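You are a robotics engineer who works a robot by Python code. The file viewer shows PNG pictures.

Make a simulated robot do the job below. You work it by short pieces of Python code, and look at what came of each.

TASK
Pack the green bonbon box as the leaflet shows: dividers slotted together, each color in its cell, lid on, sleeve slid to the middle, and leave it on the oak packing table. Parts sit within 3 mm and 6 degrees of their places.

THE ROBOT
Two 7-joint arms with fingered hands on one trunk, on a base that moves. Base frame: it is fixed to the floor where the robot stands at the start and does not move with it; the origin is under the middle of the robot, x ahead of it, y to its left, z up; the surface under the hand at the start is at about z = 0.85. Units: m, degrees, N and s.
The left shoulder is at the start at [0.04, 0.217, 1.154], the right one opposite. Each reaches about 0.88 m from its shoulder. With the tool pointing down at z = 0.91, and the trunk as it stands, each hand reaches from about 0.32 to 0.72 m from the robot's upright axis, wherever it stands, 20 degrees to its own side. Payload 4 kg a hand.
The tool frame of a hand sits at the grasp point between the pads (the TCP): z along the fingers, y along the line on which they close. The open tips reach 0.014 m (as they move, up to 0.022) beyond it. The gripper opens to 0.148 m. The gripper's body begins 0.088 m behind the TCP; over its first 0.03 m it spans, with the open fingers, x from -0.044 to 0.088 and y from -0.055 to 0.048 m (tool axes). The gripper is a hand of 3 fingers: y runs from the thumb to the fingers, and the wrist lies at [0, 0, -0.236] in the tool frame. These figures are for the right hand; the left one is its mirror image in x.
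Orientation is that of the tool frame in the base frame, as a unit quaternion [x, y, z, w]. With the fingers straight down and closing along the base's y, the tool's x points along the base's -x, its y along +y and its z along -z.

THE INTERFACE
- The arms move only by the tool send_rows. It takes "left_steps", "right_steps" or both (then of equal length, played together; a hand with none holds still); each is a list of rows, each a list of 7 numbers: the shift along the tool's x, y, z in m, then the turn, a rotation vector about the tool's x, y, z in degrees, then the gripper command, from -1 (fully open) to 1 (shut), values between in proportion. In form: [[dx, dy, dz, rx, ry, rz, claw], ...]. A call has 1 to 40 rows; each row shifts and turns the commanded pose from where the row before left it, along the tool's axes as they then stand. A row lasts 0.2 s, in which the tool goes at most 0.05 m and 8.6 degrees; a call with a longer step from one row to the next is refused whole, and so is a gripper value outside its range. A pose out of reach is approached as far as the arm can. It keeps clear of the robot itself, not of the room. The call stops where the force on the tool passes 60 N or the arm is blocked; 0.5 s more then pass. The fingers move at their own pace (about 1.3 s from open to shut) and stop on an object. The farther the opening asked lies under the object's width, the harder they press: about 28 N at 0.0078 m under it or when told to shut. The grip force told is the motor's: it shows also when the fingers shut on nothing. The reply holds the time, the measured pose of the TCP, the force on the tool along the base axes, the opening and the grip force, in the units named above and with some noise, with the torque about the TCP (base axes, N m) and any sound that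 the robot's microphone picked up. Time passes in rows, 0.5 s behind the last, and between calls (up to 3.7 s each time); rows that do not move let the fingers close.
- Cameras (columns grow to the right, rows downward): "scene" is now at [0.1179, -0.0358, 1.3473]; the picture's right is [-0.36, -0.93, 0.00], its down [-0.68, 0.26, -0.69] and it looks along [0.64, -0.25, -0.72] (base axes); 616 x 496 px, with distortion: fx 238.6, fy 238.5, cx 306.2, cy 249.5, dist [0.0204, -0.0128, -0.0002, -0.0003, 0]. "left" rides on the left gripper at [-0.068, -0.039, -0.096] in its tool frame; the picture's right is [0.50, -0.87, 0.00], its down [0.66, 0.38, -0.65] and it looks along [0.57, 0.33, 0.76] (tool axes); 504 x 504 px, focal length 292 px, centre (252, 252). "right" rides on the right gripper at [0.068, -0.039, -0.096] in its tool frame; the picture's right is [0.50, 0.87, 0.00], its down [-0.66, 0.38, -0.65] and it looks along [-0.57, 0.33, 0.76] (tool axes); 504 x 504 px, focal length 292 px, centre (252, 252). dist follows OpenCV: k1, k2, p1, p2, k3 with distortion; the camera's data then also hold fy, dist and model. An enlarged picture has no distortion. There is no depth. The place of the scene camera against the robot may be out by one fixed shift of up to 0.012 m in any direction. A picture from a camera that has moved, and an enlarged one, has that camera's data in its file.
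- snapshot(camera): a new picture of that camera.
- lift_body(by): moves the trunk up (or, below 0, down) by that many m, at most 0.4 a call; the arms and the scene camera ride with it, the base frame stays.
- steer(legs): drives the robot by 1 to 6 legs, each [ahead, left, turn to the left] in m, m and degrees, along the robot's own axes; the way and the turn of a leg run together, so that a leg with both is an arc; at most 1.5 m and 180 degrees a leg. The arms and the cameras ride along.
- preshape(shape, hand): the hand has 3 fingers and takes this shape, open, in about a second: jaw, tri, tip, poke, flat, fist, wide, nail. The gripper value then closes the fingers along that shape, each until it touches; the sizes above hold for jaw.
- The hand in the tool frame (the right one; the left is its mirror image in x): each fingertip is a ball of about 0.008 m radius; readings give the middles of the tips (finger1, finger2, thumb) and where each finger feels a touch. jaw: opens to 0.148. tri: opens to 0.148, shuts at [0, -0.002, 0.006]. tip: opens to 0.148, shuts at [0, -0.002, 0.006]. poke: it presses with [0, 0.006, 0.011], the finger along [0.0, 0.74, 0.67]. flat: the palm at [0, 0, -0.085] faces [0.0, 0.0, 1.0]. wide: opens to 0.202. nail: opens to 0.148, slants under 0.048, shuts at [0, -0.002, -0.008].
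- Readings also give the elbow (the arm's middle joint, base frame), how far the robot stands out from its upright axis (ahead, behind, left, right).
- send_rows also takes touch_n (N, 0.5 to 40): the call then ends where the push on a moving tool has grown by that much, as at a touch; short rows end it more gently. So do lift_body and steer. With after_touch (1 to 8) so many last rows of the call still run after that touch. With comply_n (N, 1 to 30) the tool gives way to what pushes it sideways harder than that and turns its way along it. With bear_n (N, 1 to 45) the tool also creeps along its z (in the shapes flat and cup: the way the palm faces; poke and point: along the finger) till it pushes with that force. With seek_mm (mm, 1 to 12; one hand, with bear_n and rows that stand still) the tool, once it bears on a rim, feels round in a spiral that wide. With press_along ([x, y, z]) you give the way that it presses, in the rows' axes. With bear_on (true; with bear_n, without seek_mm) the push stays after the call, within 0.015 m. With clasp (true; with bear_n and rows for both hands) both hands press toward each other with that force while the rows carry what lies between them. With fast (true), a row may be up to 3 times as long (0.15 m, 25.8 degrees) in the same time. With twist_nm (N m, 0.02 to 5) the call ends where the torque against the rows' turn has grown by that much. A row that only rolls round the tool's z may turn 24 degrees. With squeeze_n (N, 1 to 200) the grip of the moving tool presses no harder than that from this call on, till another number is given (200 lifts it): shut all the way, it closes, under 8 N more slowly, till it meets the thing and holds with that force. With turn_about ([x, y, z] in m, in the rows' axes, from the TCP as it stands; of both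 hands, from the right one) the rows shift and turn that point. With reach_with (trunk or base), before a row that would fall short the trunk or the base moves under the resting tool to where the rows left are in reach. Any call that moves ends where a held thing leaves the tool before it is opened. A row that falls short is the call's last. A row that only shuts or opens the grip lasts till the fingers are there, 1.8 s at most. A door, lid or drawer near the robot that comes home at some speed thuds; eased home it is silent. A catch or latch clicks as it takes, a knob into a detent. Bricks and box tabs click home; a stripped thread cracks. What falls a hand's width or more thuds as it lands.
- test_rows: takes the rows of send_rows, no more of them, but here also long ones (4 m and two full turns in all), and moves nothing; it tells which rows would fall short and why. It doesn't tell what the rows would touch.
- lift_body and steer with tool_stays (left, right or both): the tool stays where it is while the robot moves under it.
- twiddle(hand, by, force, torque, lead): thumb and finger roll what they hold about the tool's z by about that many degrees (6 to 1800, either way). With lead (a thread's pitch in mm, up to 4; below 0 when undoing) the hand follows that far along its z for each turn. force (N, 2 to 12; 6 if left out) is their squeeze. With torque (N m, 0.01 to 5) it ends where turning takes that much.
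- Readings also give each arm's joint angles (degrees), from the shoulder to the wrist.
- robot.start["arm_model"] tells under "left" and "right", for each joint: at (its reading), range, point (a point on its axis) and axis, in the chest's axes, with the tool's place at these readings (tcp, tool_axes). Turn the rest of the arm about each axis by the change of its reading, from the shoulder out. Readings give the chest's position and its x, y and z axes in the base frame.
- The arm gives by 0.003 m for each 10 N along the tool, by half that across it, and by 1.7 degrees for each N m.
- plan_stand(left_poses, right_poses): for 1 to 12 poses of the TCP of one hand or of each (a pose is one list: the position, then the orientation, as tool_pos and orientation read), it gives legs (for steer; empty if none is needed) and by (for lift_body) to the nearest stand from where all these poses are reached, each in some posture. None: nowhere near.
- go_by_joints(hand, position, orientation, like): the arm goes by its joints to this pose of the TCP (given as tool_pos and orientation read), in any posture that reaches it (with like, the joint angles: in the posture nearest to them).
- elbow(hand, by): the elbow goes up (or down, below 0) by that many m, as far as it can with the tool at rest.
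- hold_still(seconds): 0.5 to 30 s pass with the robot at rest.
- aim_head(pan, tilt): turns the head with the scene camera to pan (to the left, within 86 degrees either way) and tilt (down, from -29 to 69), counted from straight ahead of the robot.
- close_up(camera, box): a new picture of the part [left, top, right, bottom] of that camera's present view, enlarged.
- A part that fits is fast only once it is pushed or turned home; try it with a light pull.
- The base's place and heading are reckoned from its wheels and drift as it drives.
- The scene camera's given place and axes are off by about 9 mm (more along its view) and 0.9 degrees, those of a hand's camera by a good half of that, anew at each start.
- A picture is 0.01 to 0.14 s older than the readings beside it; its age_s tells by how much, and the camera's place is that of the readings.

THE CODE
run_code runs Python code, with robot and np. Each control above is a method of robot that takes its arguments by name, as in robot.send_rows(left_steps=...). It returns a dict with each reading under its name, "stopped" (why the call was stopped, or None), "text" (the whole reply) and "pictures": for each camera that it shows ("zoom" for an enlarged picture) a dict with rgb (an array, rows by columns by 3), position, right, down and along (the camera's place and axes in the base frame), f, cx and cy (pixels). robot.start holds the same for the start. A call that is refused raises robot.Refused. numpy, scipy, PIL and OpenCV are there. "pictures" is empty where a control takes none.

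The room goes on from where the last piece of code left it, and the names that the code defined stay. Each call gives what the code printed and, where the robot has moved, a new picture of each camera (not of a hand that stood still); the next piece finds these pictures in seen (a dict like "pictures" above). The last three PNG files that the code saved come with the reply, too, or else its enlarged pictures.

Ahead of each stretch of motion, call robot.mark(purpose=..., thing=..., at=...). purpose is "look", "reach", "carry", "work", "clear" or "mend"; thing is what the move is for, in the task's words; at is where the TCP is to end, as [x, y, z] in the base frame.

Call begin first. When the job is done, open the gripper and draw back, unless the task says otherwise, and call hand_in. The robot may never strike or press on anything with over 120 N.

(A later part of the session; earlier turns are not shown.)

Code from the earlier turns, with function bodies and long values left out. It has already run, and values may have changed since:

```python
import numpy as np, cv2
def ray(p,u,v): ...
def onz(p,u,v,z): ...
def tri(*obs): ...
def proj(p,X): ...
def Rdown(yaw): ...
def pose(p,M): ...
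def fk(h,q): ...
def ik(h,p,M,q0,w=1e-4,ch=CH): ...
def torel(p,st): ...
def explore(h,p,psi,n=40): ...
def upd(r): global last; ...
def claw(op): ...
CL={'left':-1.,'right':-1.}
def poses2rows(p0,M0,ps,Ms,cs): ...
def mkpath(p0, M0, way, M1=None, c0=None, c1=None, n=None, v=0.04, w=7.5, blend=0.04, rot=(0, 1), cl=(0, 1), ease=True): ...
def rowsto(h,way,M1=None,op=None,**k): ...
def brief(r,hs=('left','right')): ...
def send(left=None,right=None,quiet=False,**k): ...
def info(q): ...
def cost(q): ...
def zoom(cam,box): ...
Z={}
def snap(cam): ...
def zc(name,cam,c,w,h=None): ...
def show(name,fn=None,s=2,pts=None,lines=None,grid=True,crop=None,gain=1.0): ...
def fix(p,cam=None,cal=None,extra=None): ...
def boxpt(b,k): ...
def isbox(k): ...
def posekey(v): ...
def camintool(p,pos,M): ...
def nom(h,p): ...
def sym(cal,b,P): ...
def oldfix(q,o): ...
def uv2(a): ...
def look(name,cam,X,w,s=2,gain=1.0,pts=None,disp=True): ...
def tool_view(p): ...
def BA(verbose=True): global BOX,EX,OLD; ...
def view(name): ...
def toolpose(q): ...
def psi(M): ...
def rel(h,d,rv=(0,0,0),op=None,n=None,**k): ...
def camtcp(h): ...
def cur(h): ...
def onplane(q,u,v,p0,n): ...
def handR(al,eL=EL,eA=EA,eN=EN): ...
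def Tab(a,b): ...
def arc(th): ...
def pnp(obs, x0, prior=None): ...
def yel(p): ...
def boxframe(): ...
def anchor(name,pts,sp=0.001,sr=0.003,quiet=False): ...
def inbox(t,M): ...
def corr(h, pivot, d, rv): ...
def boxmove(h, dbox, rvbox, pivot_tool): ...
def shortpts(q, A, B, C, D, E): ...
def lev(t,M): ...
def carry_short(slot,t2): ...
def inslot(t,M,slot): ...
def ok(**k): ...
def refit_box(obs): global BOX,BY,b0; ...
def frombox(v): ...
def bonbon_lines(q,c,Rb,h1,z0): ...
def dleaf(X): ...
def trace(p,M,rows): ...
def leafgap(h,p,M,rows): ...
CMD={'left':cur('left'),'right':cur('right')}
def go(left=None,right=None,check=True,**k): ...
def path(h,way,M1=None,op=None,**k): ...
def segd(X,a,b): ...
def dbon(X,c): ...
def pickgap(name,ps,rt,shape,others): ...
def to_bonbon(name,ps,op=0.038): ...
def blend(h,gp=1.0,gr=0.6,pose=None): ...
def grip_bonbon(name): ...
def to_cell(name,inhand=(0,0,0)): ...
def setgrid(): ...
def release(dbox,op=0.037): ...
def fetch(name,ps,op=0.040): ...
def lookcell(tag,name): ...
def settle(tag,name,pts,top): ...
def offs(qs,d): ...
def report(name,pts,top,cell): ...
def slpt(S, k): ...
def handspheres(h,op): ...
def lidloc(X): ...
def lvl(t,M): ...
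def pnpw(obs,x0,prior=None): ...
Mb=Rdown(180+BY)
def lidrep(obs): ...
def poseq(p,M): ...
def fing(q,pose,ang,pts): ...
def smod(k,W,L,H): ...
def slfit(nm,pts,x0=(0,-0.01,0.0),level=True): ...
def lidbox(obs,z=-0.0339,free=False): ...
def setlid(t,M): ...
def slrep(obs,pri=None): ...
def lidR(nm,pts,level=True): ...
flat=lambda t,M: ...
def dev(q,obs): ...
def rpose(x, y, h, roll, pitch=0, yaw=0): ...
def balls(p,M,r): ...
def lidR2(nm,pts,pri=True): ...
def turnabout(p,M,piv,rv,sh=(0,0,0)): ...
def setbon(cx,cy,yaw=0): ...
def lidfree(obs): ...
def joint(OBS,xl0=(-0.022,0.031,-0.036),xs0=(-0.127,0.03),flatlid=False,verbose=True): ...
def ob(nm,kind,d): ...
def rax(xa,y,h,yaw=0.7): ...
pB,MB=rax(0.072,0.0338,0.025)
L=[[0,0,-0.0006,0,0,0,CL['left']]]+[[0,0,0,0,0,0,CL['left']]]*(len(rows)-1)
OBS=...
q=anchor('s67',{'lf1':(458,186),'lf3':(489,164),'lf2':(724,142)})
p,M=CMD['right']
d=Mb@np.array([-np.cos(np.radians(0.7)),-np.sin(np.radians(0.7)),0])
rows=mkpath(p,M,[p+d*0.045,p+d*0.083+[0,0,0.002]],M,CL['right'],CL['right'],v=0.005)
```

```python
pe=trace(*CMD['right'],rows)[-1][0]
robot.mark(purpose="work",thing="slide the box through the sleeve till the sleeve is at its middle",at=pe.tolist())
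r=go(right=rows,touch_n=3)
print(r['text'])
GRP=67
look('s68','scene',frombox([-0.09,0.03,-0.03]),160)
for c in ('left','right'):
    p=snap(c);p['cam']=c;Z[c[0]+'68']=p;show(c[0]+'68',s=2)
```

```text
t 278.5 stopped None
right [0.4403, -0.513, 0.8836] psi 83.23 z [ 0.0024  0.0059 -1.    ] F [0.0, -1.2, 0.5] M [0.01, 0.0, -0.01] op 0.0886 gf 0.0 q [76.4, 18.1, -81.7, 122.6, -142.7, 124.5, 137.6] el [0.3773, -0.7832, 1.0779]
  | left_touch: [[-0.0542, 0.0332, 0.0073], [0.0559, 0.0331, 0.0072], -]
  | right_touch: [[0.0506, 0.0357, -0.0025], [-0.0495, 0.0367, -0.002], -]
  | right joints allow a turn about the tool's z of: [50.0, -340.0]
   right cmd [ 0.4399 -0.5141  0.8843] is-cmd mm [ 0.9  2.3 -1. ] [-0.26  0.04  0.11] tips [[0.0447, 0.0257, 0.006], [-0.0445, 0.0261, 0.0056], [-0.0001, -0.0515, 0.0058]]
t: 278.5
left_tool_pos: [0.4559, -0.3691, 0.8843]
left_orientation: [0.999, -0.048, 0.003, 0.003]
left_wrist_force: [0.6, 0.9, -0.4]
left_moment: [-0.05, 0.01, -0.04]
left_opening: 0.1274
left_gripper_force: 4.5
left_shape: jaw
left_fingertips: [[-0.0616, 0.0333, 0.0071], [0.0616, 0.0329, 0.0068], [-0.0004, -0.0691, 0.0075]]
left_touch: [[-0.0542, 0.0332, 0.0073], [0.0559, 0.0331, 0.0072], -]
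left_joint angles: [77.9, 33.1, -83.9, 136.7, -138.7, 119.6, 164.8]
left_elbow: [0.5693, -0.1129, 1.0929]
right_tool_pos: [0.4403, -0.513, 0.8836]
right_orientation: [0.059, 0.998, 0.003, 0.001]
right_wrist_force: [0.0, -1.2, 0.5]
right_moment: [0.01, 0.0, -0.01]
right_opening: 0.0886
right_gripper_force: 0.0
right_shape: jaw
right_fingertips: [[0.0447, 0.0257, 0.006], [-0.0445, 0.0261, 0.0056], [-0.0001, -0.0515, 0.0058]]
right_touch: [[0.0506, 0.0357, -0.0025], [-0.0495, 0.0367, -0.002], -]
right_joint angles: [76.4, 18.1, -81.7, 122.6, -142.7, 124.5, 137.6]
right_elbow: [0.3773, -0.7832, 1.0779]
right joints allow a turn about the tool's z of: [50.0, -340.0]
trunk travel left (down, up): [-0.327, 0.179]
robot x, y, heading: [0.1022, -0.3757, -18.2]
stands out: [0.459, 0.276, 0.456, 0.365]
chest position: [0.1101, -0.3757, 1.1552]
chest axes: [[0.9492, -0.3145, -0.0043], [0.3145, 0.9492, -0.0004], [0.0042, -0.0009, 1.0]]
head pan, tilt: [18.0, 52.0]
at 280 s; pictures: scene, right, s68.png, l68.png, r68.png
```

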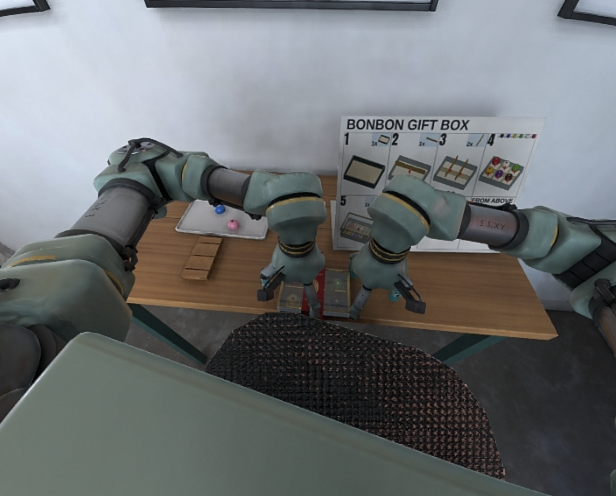

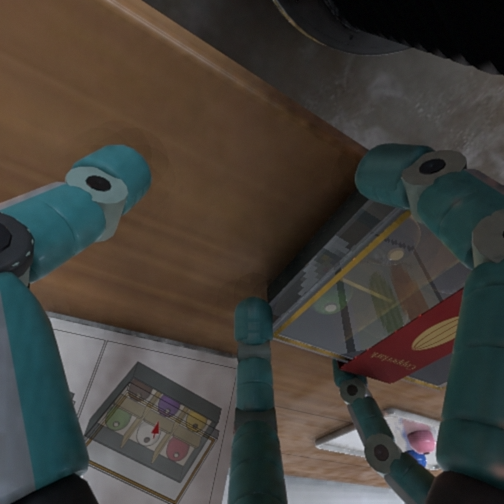

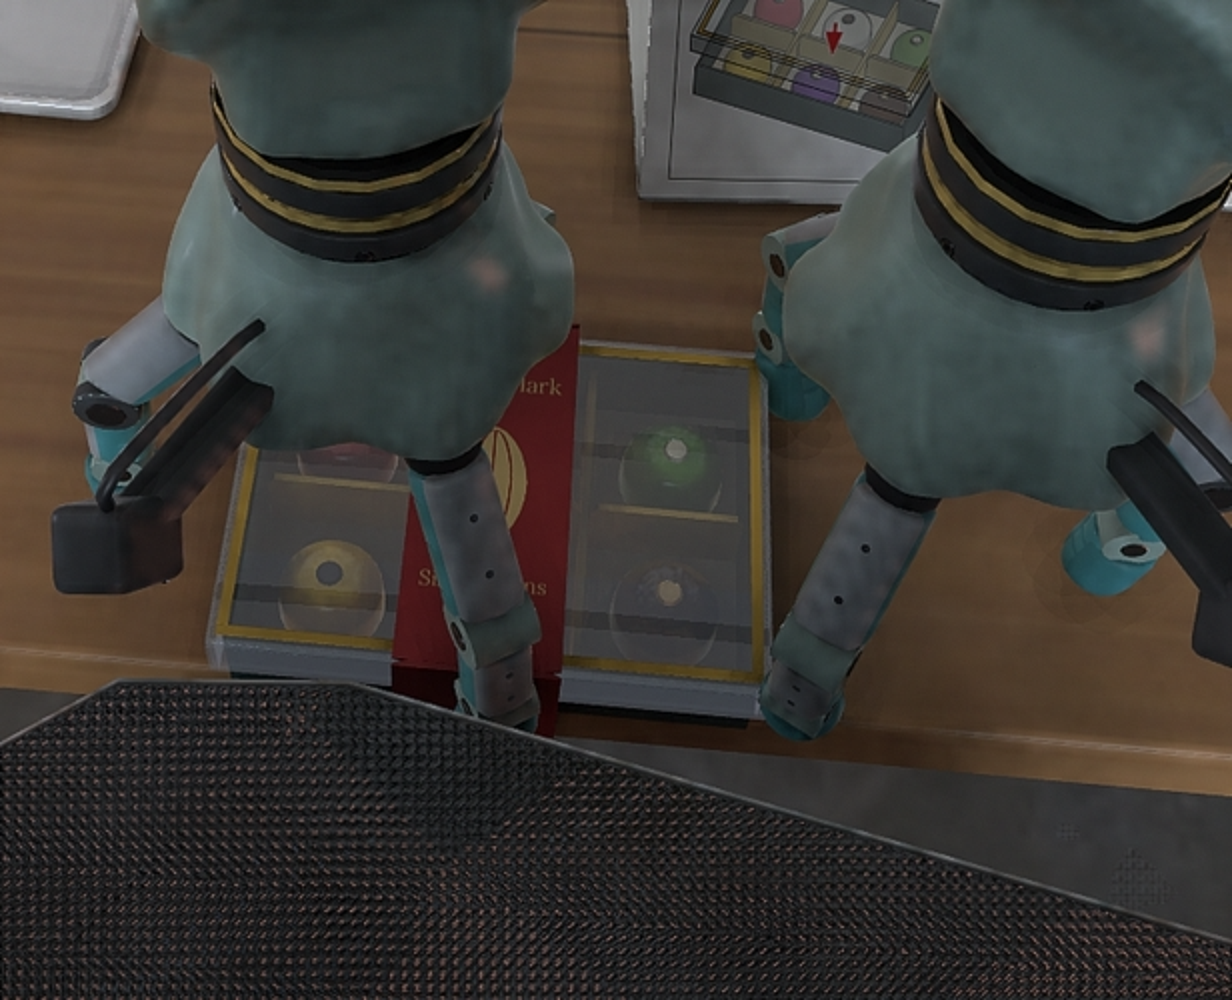

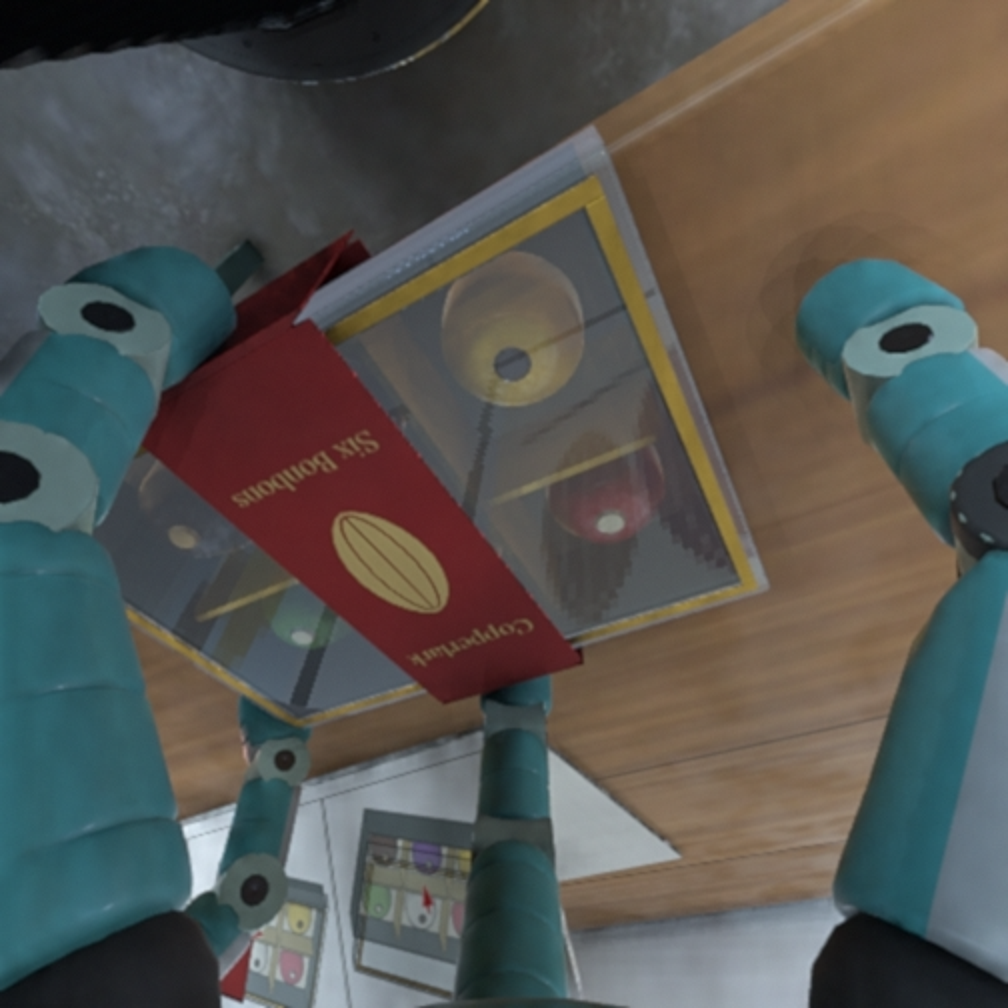

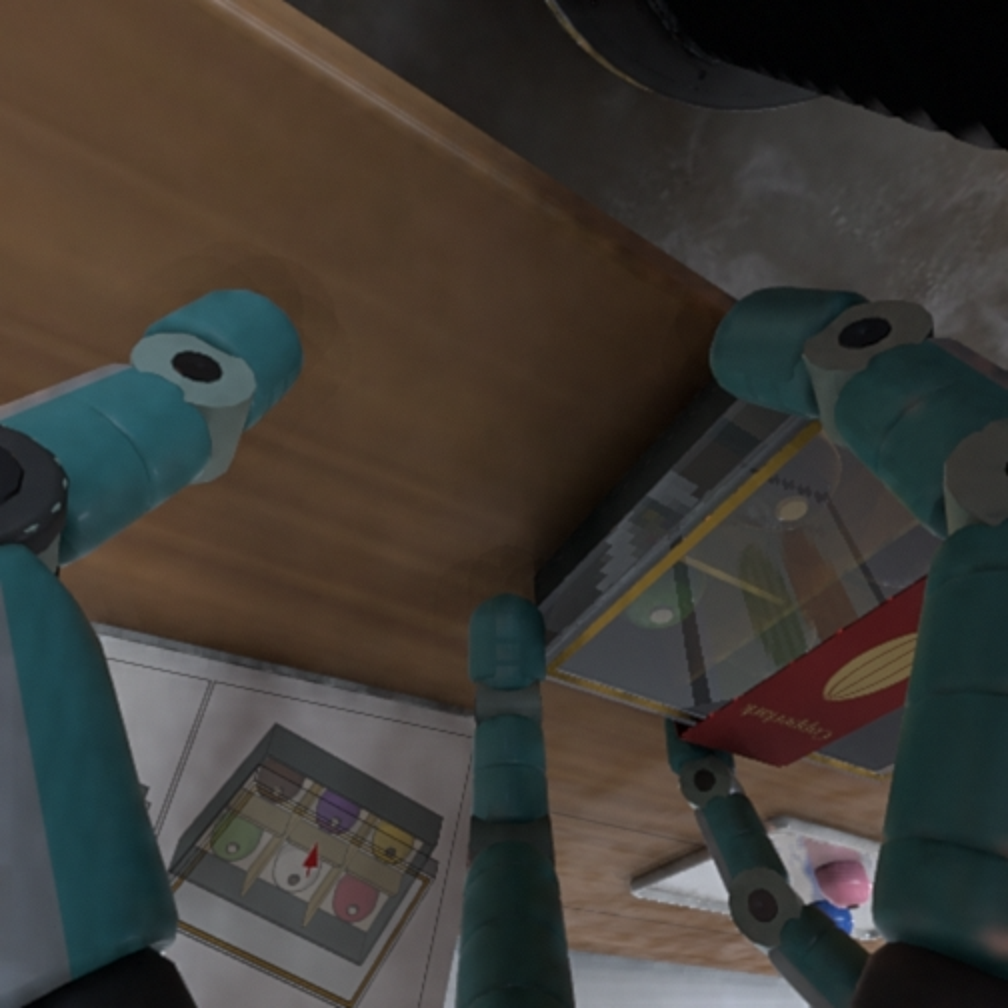

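```python
look('s68b','scene',frombox([-0.123,0.045,-0.034]),100,gain=1.4)
zc('l68a','left',(265,205),270);Z['l68a']['grp']=GRP;show('l68a',gain=1.2)
zc('l68b','left',(185,270),250);Z['l68b']['grp']=GRP;show('l68b',gain=1.2)
```

```text
at 283 s; pictures: s68b.png, l68a.png, l68b.png
```

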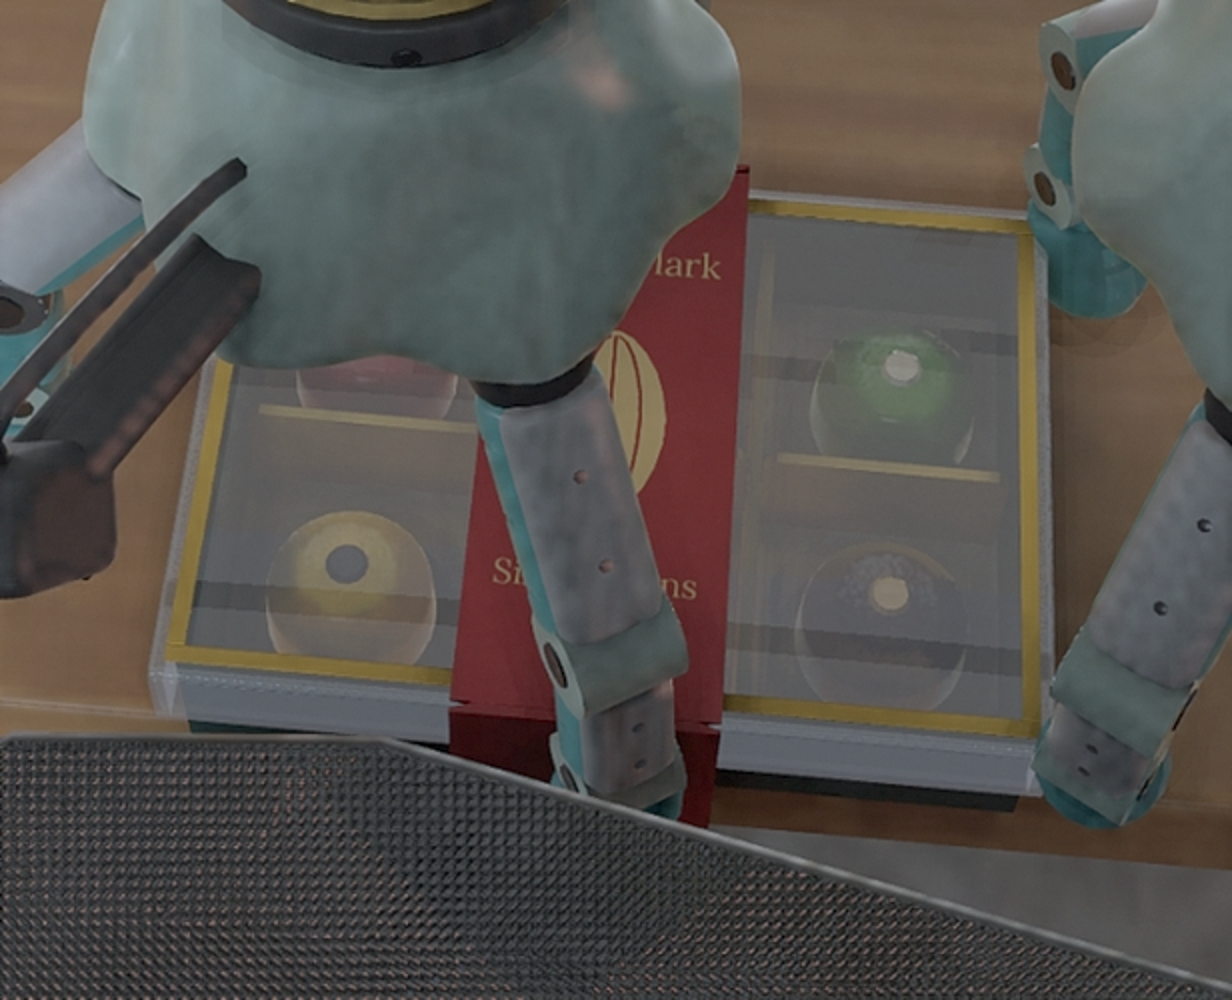

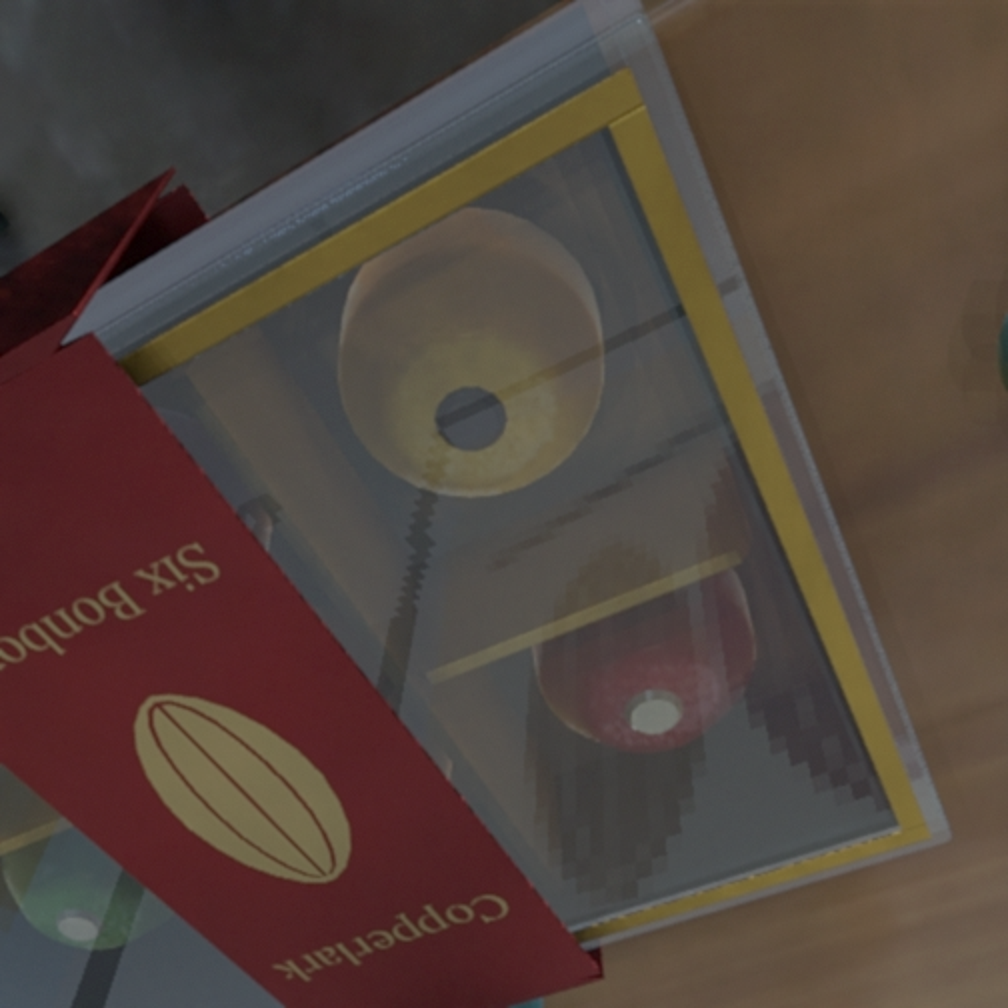

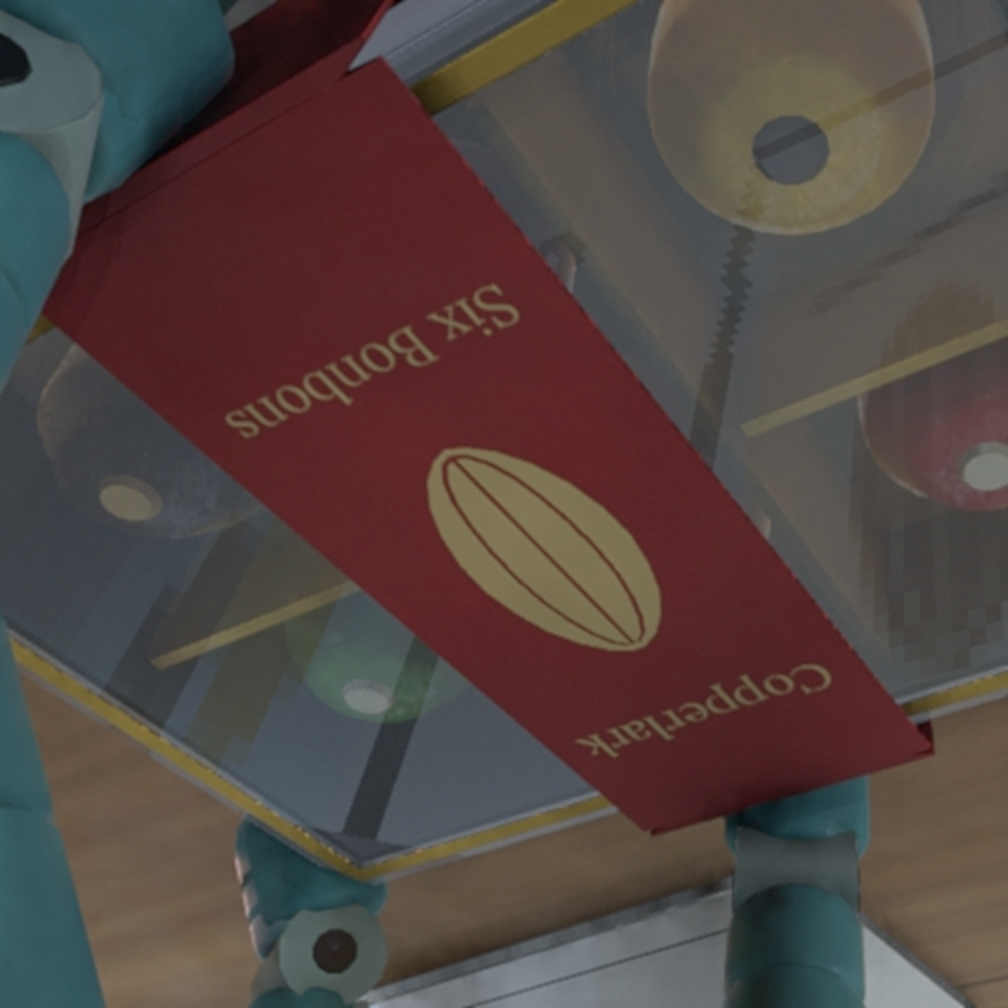

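```python
OBS=ob('s68','P',{'lf1':(638,199),'lf3':(668,178)})+ob('s68b','L',{'NL':(165,659),'NR':(1037,738),'FR':(1032,219)})+ob('s68b','S',{'TNR':(750,165),'TNL':(720,731),'TFL':(450,708)})
_=joint(OBS,xl0=(-0.123,0.033,-0.036),flatlid=True)
O2=ob('l68a','L',{'NL':(628,68),'FL':(931,839)})+ob('l68b','L',{'FR':(362,882)})+ob('l68b','S',{'TFR':(934,755),'TNR':(652,836)})
_=joint(OBS+O2,xl0=(-0.123,0.033,-0.036))
q=fix(Z['s68b'])
for z in (0.0363,):
  print(dev(q,{'NL':(165,659,0.8508+z),'NR':(1037,738,0.8508+z),'FR':(1032,219,0.8508+z),'TNR':(750,165,0.8508+0.0402),'TNL':(720,731,0.8508+0.0402),'TFL':(450,708,0.8508+0.0402)}))
q=fix(Z['l68a']);print(dev(q,{'NL':(628,68,0.8508+z),'FL':(931,839,0.8508+z),'top':(93,333,0.891)}))
q=fix(Z['l68b']);print(dev(q,{'FR':(362,882,0.8508+z),'TFR':(934,755,0.891),'TNR':(652,836,0.891),'e':(42,314,0.891),'cocoa':(544,549,0.891)}))
```

```text
lid [-123.1   30.1  -33. ] [0.04 0.02 0.66] sleeve [-124.9   32.3] 0.55 rms 0.6 max 1.2
lid corners in sleeve frame {'FL': [-72.0, -54.4, -33.0], 'FR': [75.7, -54.1, -33.1], 'NL': [-72.2, 49.6, -33.0], 'NR': [75.5, 49.9, -33.0]} centre [  1.8  -2.2 -33. ]
lid [-123.    31.   -34.5] [ 1.45 -0.05  0.75] sleeve [-125.2   32.7] 0.35 rms 0.55 max 1.3
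lid corners in sleeve frame {'FL': [-71.3, -54.2, -35.9], 'FR': [76.4, -53.2, -35.8], 'NL': [-72.1, 49.8, -33.3], 'NR': [75.6, 50.8, -33.1]} centre [  2.2  -1.7 -34.5]
[('NL', array([-195.4,   80.6,  -36.3])), ('NR', array([-53.1,  82.4, -36.3])), ('FR', array([-51.5, -17.3, -36.3])), ('TNR', array([-103.2,  -22.2,  -40.2])), ('TNL', array([-104.2,   87.2,  -40.2])), ('TFL', array([-147.7,   86.9,  -40.2]))]
[('NL', array([-196.7,   79.2,  -36.3])), ('FL', array([-195.6,  -20.7,  -36.3])), ('top', array([-149.5,   83.7,  -40.2]))]
[('FR', array([-52.5, -19.1, -36.3])), ('TFR', array([-148.1,  -24. ,  -40.2])), ('TNR', array([-104.5,  -23.5,  -40.2])), ('e', array([-105.2,   80.1,  -40.2])), ('cocoa', array([-126.9,   32.3,  -40.2]))]
at 283 s; pictures: none, as the robot has not moved
```

```python
pl,Ml_=CMD['left'];pr,Mr_=CMD['right']
sh=Mb@np.array([0,-0.032,0])
Lr=mkpath(pl,Ml_,[pl+sh],Ml_,CL['left'],CL['left'],n=9)
Rr=mkpath(pr,Mr_,[pr+sh+d*0.002],Mr_,CL['right'],CL['right'],n=9)
robot.mark(purpose="carry",thing="packed bonbon box, back from the table's edge",at=(pl+sh).tolist())
r=go(left=Lr,right=Rr,touch_n=6)
GRP=68
look('s69','scene',frombox([-0.123,0.01,-0.034]),110,gain=1.4)
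p=snap('left');p['cam']='left';p['grp']=GRP;Z['l69']=p;show('l69',s=2)
p=snap('right');p['cam']='right';p['grp']=GRP;Z['r69']=p;show('r69',s=2)
```

```text
t 285.0 stopped None
left [0.4893, -0.3707, 0.8858] psi -95.50 z [ 0.0037 -0.0062 -1.    ] F [-0.4, 0.9, -0.9] M [-0.01, 0.0, -0.01] op 0.1286 gf 4.6 q [78.9, 35.1, -83.9, 130.9, -137.2, 117.5, 158.3] el [0.5618, -0.1036, 1.1004]
right [0.4715, -0.5152, 0.8843] psi 83.23 z [ 0.0004  0.006  -1.    ] F [0.4, -0.6, -0.4] M [0.04, 0.02, 0.0] op 0.0886 gf 0.1 q [77.5, 17.4, -81.8, 115.8, -141.5, 122.5, 132.9] el [0.3836, -0.7775, 1.0832]
  | left_touch: [[-0.056, 0.0339, 0.0061], [0.0547, 0.033, 0.0084], -]
  | left joints allow a turn about the tool's z of: [360.0, -40.0]
  | right joints allow a turn about the tool's z of: [60.0, -330.0]
   left cmd [ 0.4874 -0.3713  0.8834] is-cmd mm [ 0.5  0.3 -0.7] [-0.29  0.24 -0.04] tips [[-0.0621, 0.0332, 0.0077], [0.061, 0.0342, 0.0083], [-0.0004, -0.0691, 0.0075]]
   right cmd [ 0.4719 -0.5154  0.8843] is-cmd mm [-1.   0.6 -0.3] [-0.24 -0.07 -0.03] tips [[0.0447, 0.0257, 0.006], [-0.0445, 0.0261, 0.0056], [-0.0001, -0.0515, 0.0058]]
at 286 s; pictures: scene, right, left, s69.png, l69.png, r69.png
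```

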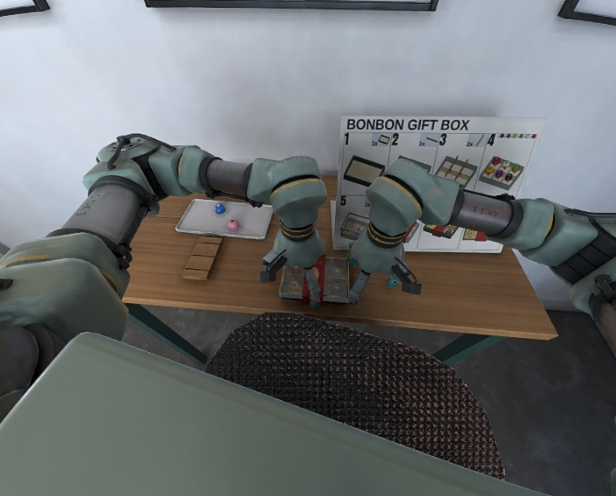

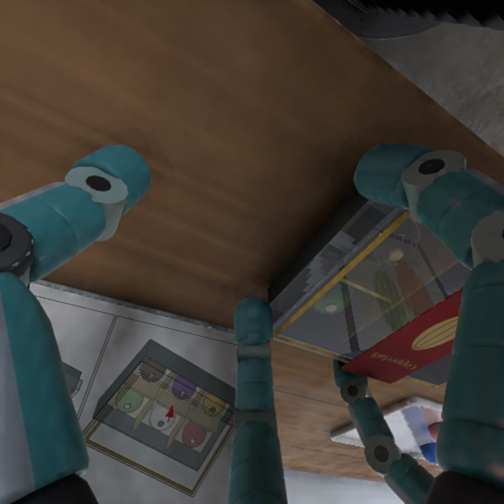

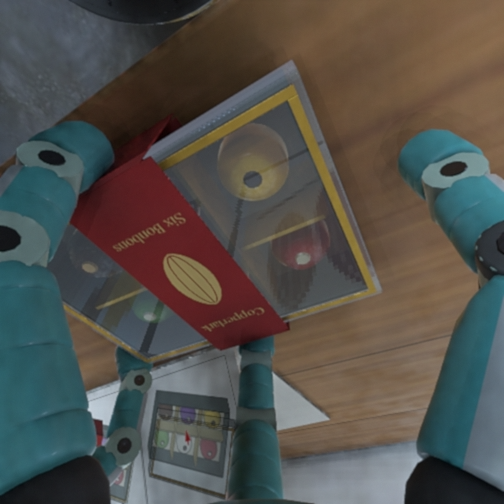

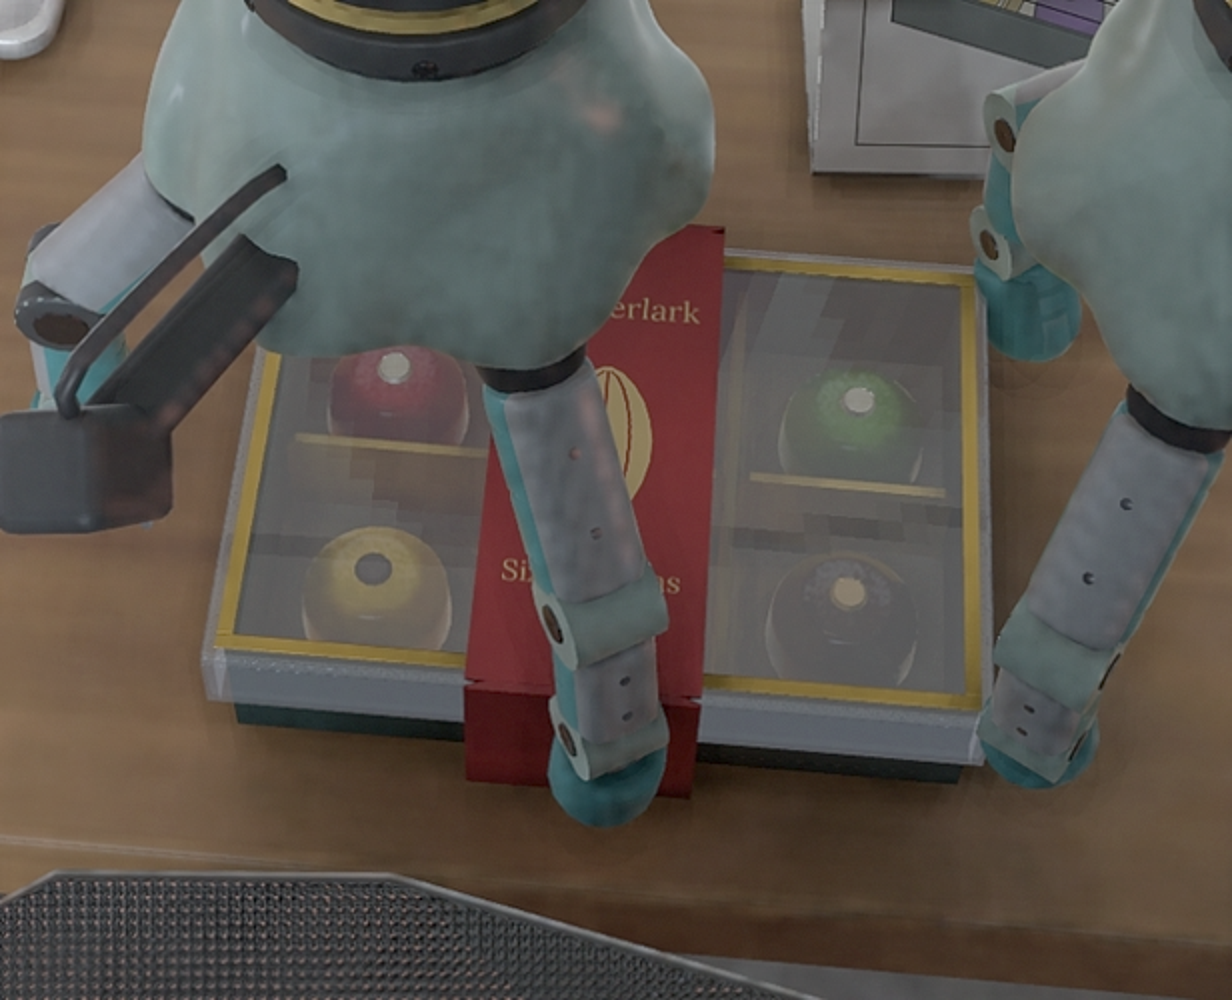

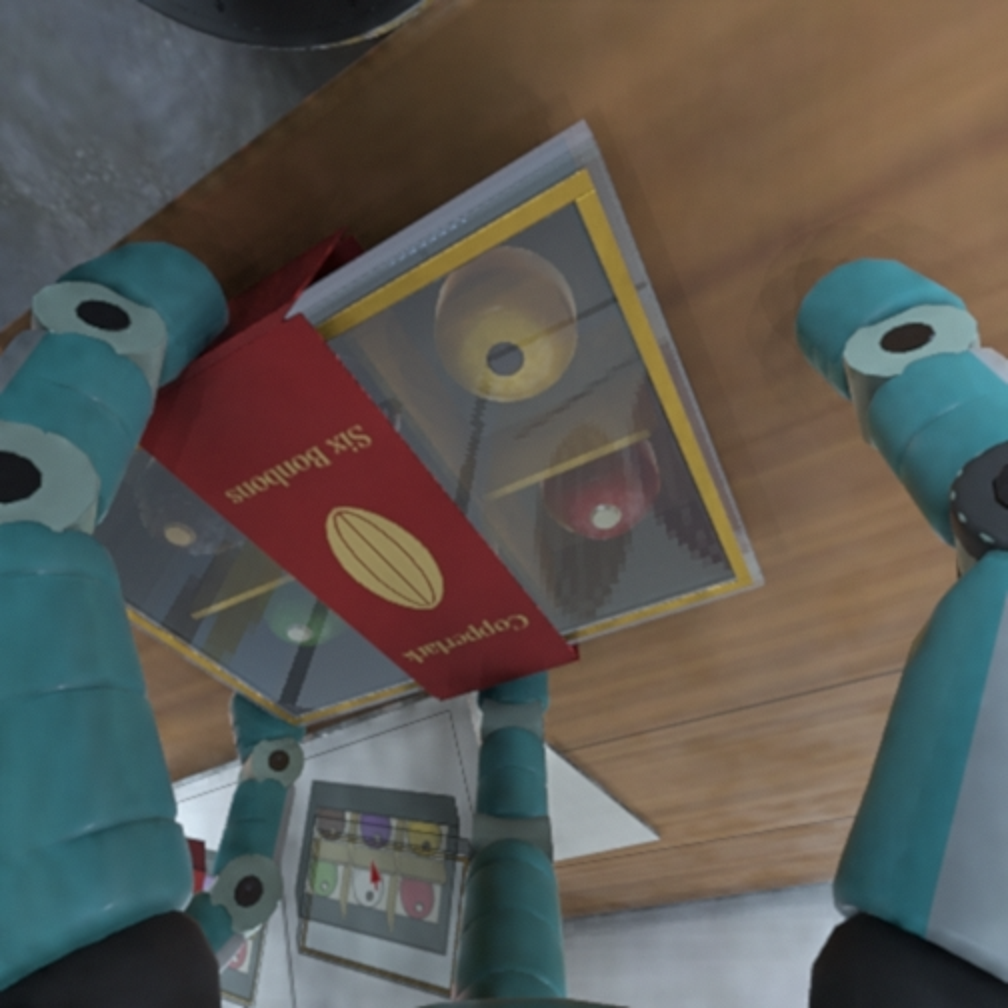

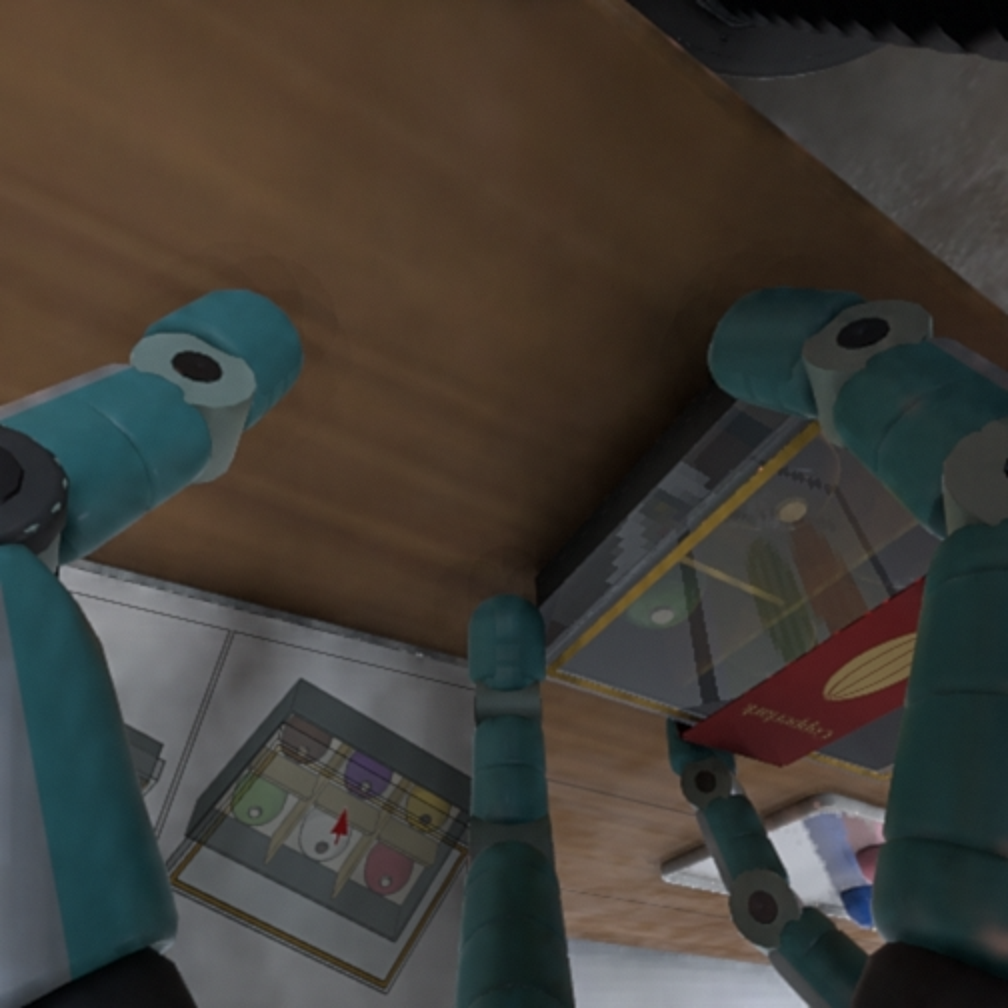

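```python
OBS=ob('s69','P',{'lf1':(811,173),'lf3':(857,144)})+ob('s69','L',{'NL':(215,647),'NR':(979,711),'FR':(974,276)})+ob('s69','S',{'TNR':(725,227),'TNL':(702,704),'TFL':(465,685),'BFL':(466,781),'BNL':(690,799)})
_=joint(OBS,xl0=(-0.123,0.0,-0.036),xs0=(-0.125,0.0),flatlid=True)
O2=ob('l69','L',{'NL':(587,166),'FL':(753,586),'FR':(297,726)})+ob('l69','S',{'TFR':(578,659),'TNR':(441,700)})
_=joint(OBS+O2,xl0=(-0.123,0.0,-0.036),xs0=(-0.125,0.0))
q=fix(Z['s69']);z=0.0363
print(dev(q,{'NL':(215,647,0.8508+z),'NR':(979,711,0.8508+z),'TNL':(702,704,0.891),'TFL':(465,685,0.891),'BFL':(466,781,0.8508),'BNL':(690,799,0.8508),'bL':(237,724,0.8532),'bR':(959,783,0.8532)}))
q=fix(Z['l69']);print(dev(q,{'NL':(587,166,0.8508+z),'FL':(753,586,0.8508+z),'FR':(297,726,0.8508+z),'TFR':(578,659,0.891),'TNR':(441,700,0.891),'cocoa':(384,558,0.891)}))
```

```text
lid [-124.4   -2.2  -32.4] [0.02 0.01 0.55] sleeve [-126.4    0.4] 0.31 rms 0.38 max 0.9
lid corners in sleeve frame {'FL': [-71.7, -54.9, -32.4], 'FR': [76.0, -54.3, -32.5], 'NL': [-72.1, 49.1, -32.4], 'NR': [75.6, 49.7, -32.4]} centre [  2.   -2.6 -32.4]
lid [-124.6   -0.4  -35.5] [ 1.07 -0.18  0.6 ] sleeve [-126.7    0.9] 0.22 rms 0.72 max 1.6
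lid corners in sleeve frame {'FL': [-71.4, -53.8, -36.7], 'FR': [76.3, -52.8, -36.2], 'NL': [-72.1, 50.2, -34.8], 'NR': [75.6, 51.2, -34.3]} centre [  2.1  -1.3 -35.5]
[('NL', array([-196.6,   49. ,  -36.3])), ('NR', array([-54. ,  50.3, -36.3])), ('TNL', array([-105.1,   55.1,  -40.2])), ('TFL', array([-148.8,   54.9,  -40.2])), ('BFL', array([-149.2,   55.3,    0. ])), ('BNL', array([-105.2,   55.4,    0. ])), ('bL', array([-195.4,   48.1,   -2.4])), ('bR', array([-53.2,  48.8,  -2.4]))]
[('NL', array([-198. ,   48.5,  -36.3])), ('FL', array([-196.3,  -50.8,  -36.3])), ('FR', array([-55.1, -49.3, -36.3])), ('TFR', array([-149.8,  -52.8,  -40.2])), ('TNR', array([-107.5,  -52.6,  -40.2])), ('cocoa', array([-128.7,    2. ,  -40.2]))]
at 286 s; pictures: none, as the robot has not moved
```

```python
pr,Mr_=CMD['right']
Rr=mkpath(pr,Mr_,[pr+d*0.003],Mr_,CL['right'],CL['right'],n=3)
robot.mark(purpose="work",thing="push the box the last millimetres, so that the sleeve is at its middle",at=(pr+d*0.003).tolist())
r=go(right=Rr,touch_n=4)
GRP=69
look('s70','scene',frombox([-0.123,0.01,-0.034]),110,gain=1.4)
p=snap('left');p['cam']='left';p['grp']=GRP;Z['l70']=p;show('l70',s=2)
```

```text
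t 287.3 stopped None
right [0.4717, -0.5125, 0.8852] psi 83.23 z [ 0.0002  0.004  -1.    ] F [-0.3, -1.0, -0.8] M [0.02, 0.0, 0.01] op 0.0886 gf 0.1 q [77.6, 17.0, -81.8, 115.7, -141.6, 122.6, 133.1] el [0.3841, -0.779, 1.0869]
  | left_touch: [[-0.055, 0.0341, 0.0068], [0.0553, 0.0331, 0.008], -]
  | right_touch: [-, [-0.0498, 0.0361, -0.0016], -]
  | right joints allow a turn about the tool's z of: [50.0, -330.0]
   right cmd [ 0.4723 -0.5125  0.8843] is-cmd mm [-0.8  0.5  0.8] [-0.27 -0.08  0.13] tips [[0.0447, 0.0257, 0.006], [-0.0445, 0.0261, 0.0056], [-0.0001, -0.0515, 0.0058]]
at 288 s; pictures: scene, s70.png, l70.png
```

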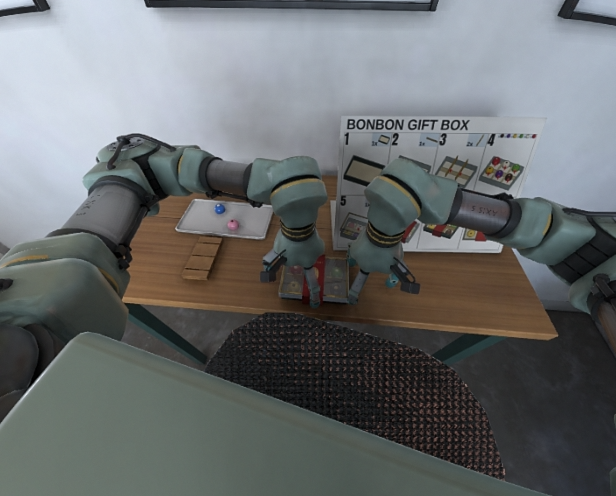

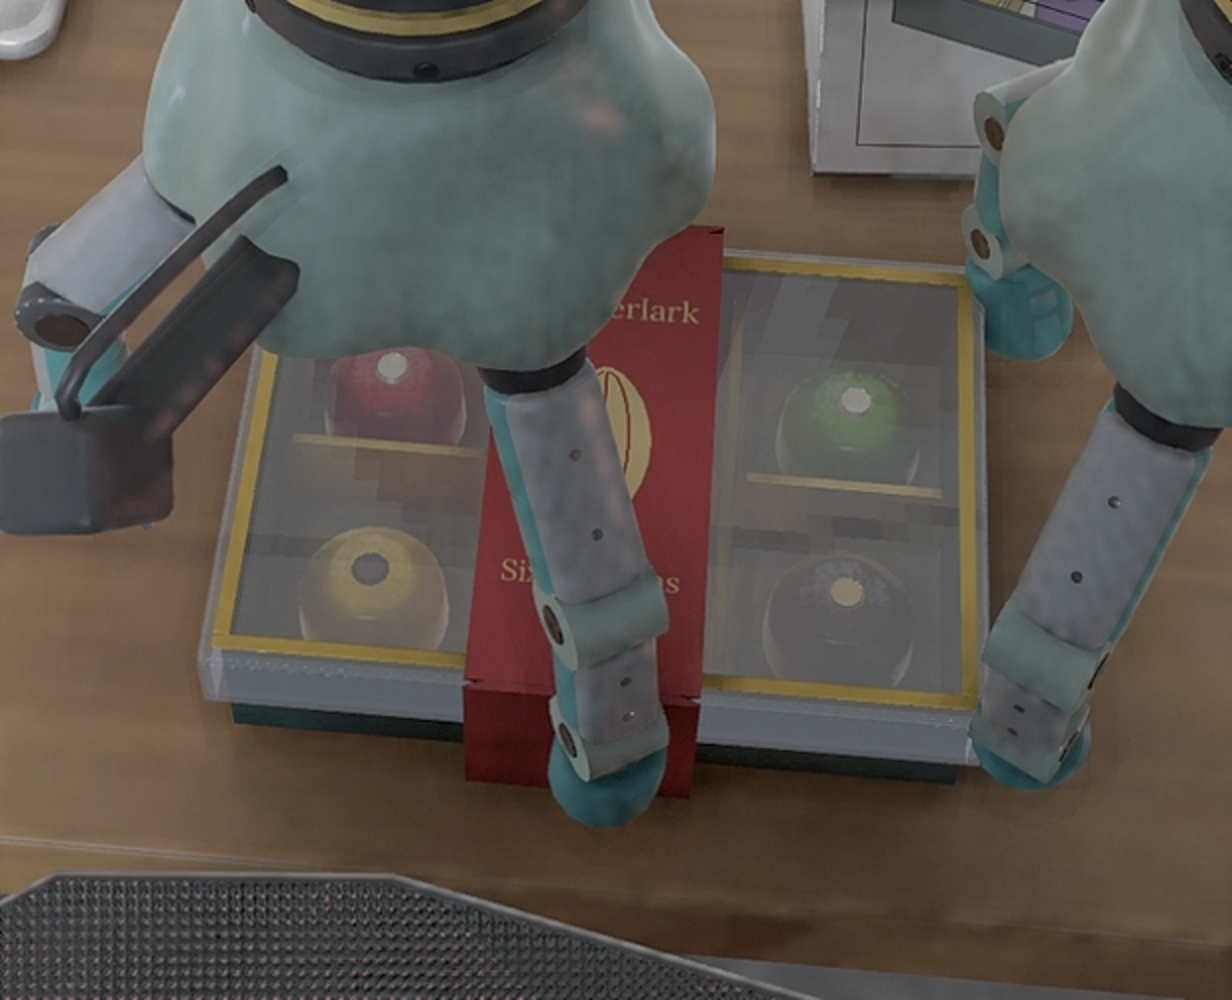

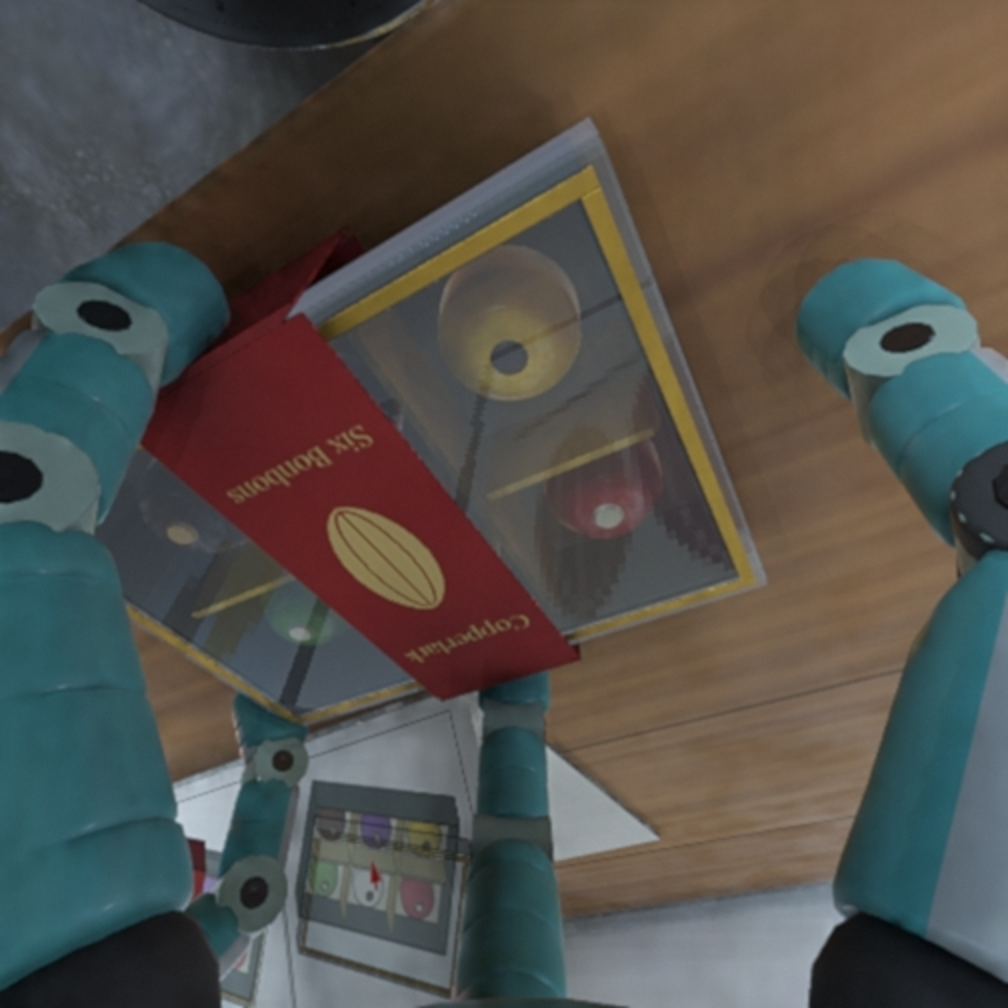

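```python
pr,Mr_=CMD['right']
Rr=mkpath(pr,Mr_,[pr+d*0.0022],Mr_,CL['right'],CL['right'],n=2)
robot.mark(purpose="work",thing="push the box the last millimetres, so that the sleeve is at its middle",at=(pr+d*0.0022).tolist())
r=go(right=Rr,touch_n=4)
GRP=70
look('s71','scene',frombox([-0.123,0.01,-0.034]),110,gain=1.4)
p=snap('left');p['cam']='left';p['grp']=GRP;Z['l71']=p;show('l71',s=2)
```

```text
t 289.0 stopped None
right [0.4728, -0.5112, 0.8854] psi 83.23 z [ 0.0002  0.004  -1.    ] F [-0.2, -0.8, -0.6] M [-0.02, -0.02, 0.03] op 0.0883 gf 0.1 q [77.7, 16.6, -81.8, 115.5, -141.6, 122.7, 133.3] el [0.3844, -0.7724, 1.085]
  | left_touch: [[-0.0547, 0.0338, 0.0072], [0.0544, 0.0328, 0.0083], -]
  | right_touch: [[0.0505, 0.0356, -0.0011], [-0.0489, 0.0359, -0.0005], -]
  | right joints allow a turn about the tool's z of: [50.0, -330.0]
   right cmd [ 0.4725 -0.5103  0.8843] is-cmd mm [-0.5 -0.1  1.5] [-0.27  0.01  0.14] tips [[0.0447, 0.0257, 0.006], [-0.0445, 0.0261, 0.0056], [-0.0001, -0.0515, 0.0058]]
at 290 s; pictures: scene, s71.png, l71.png
```

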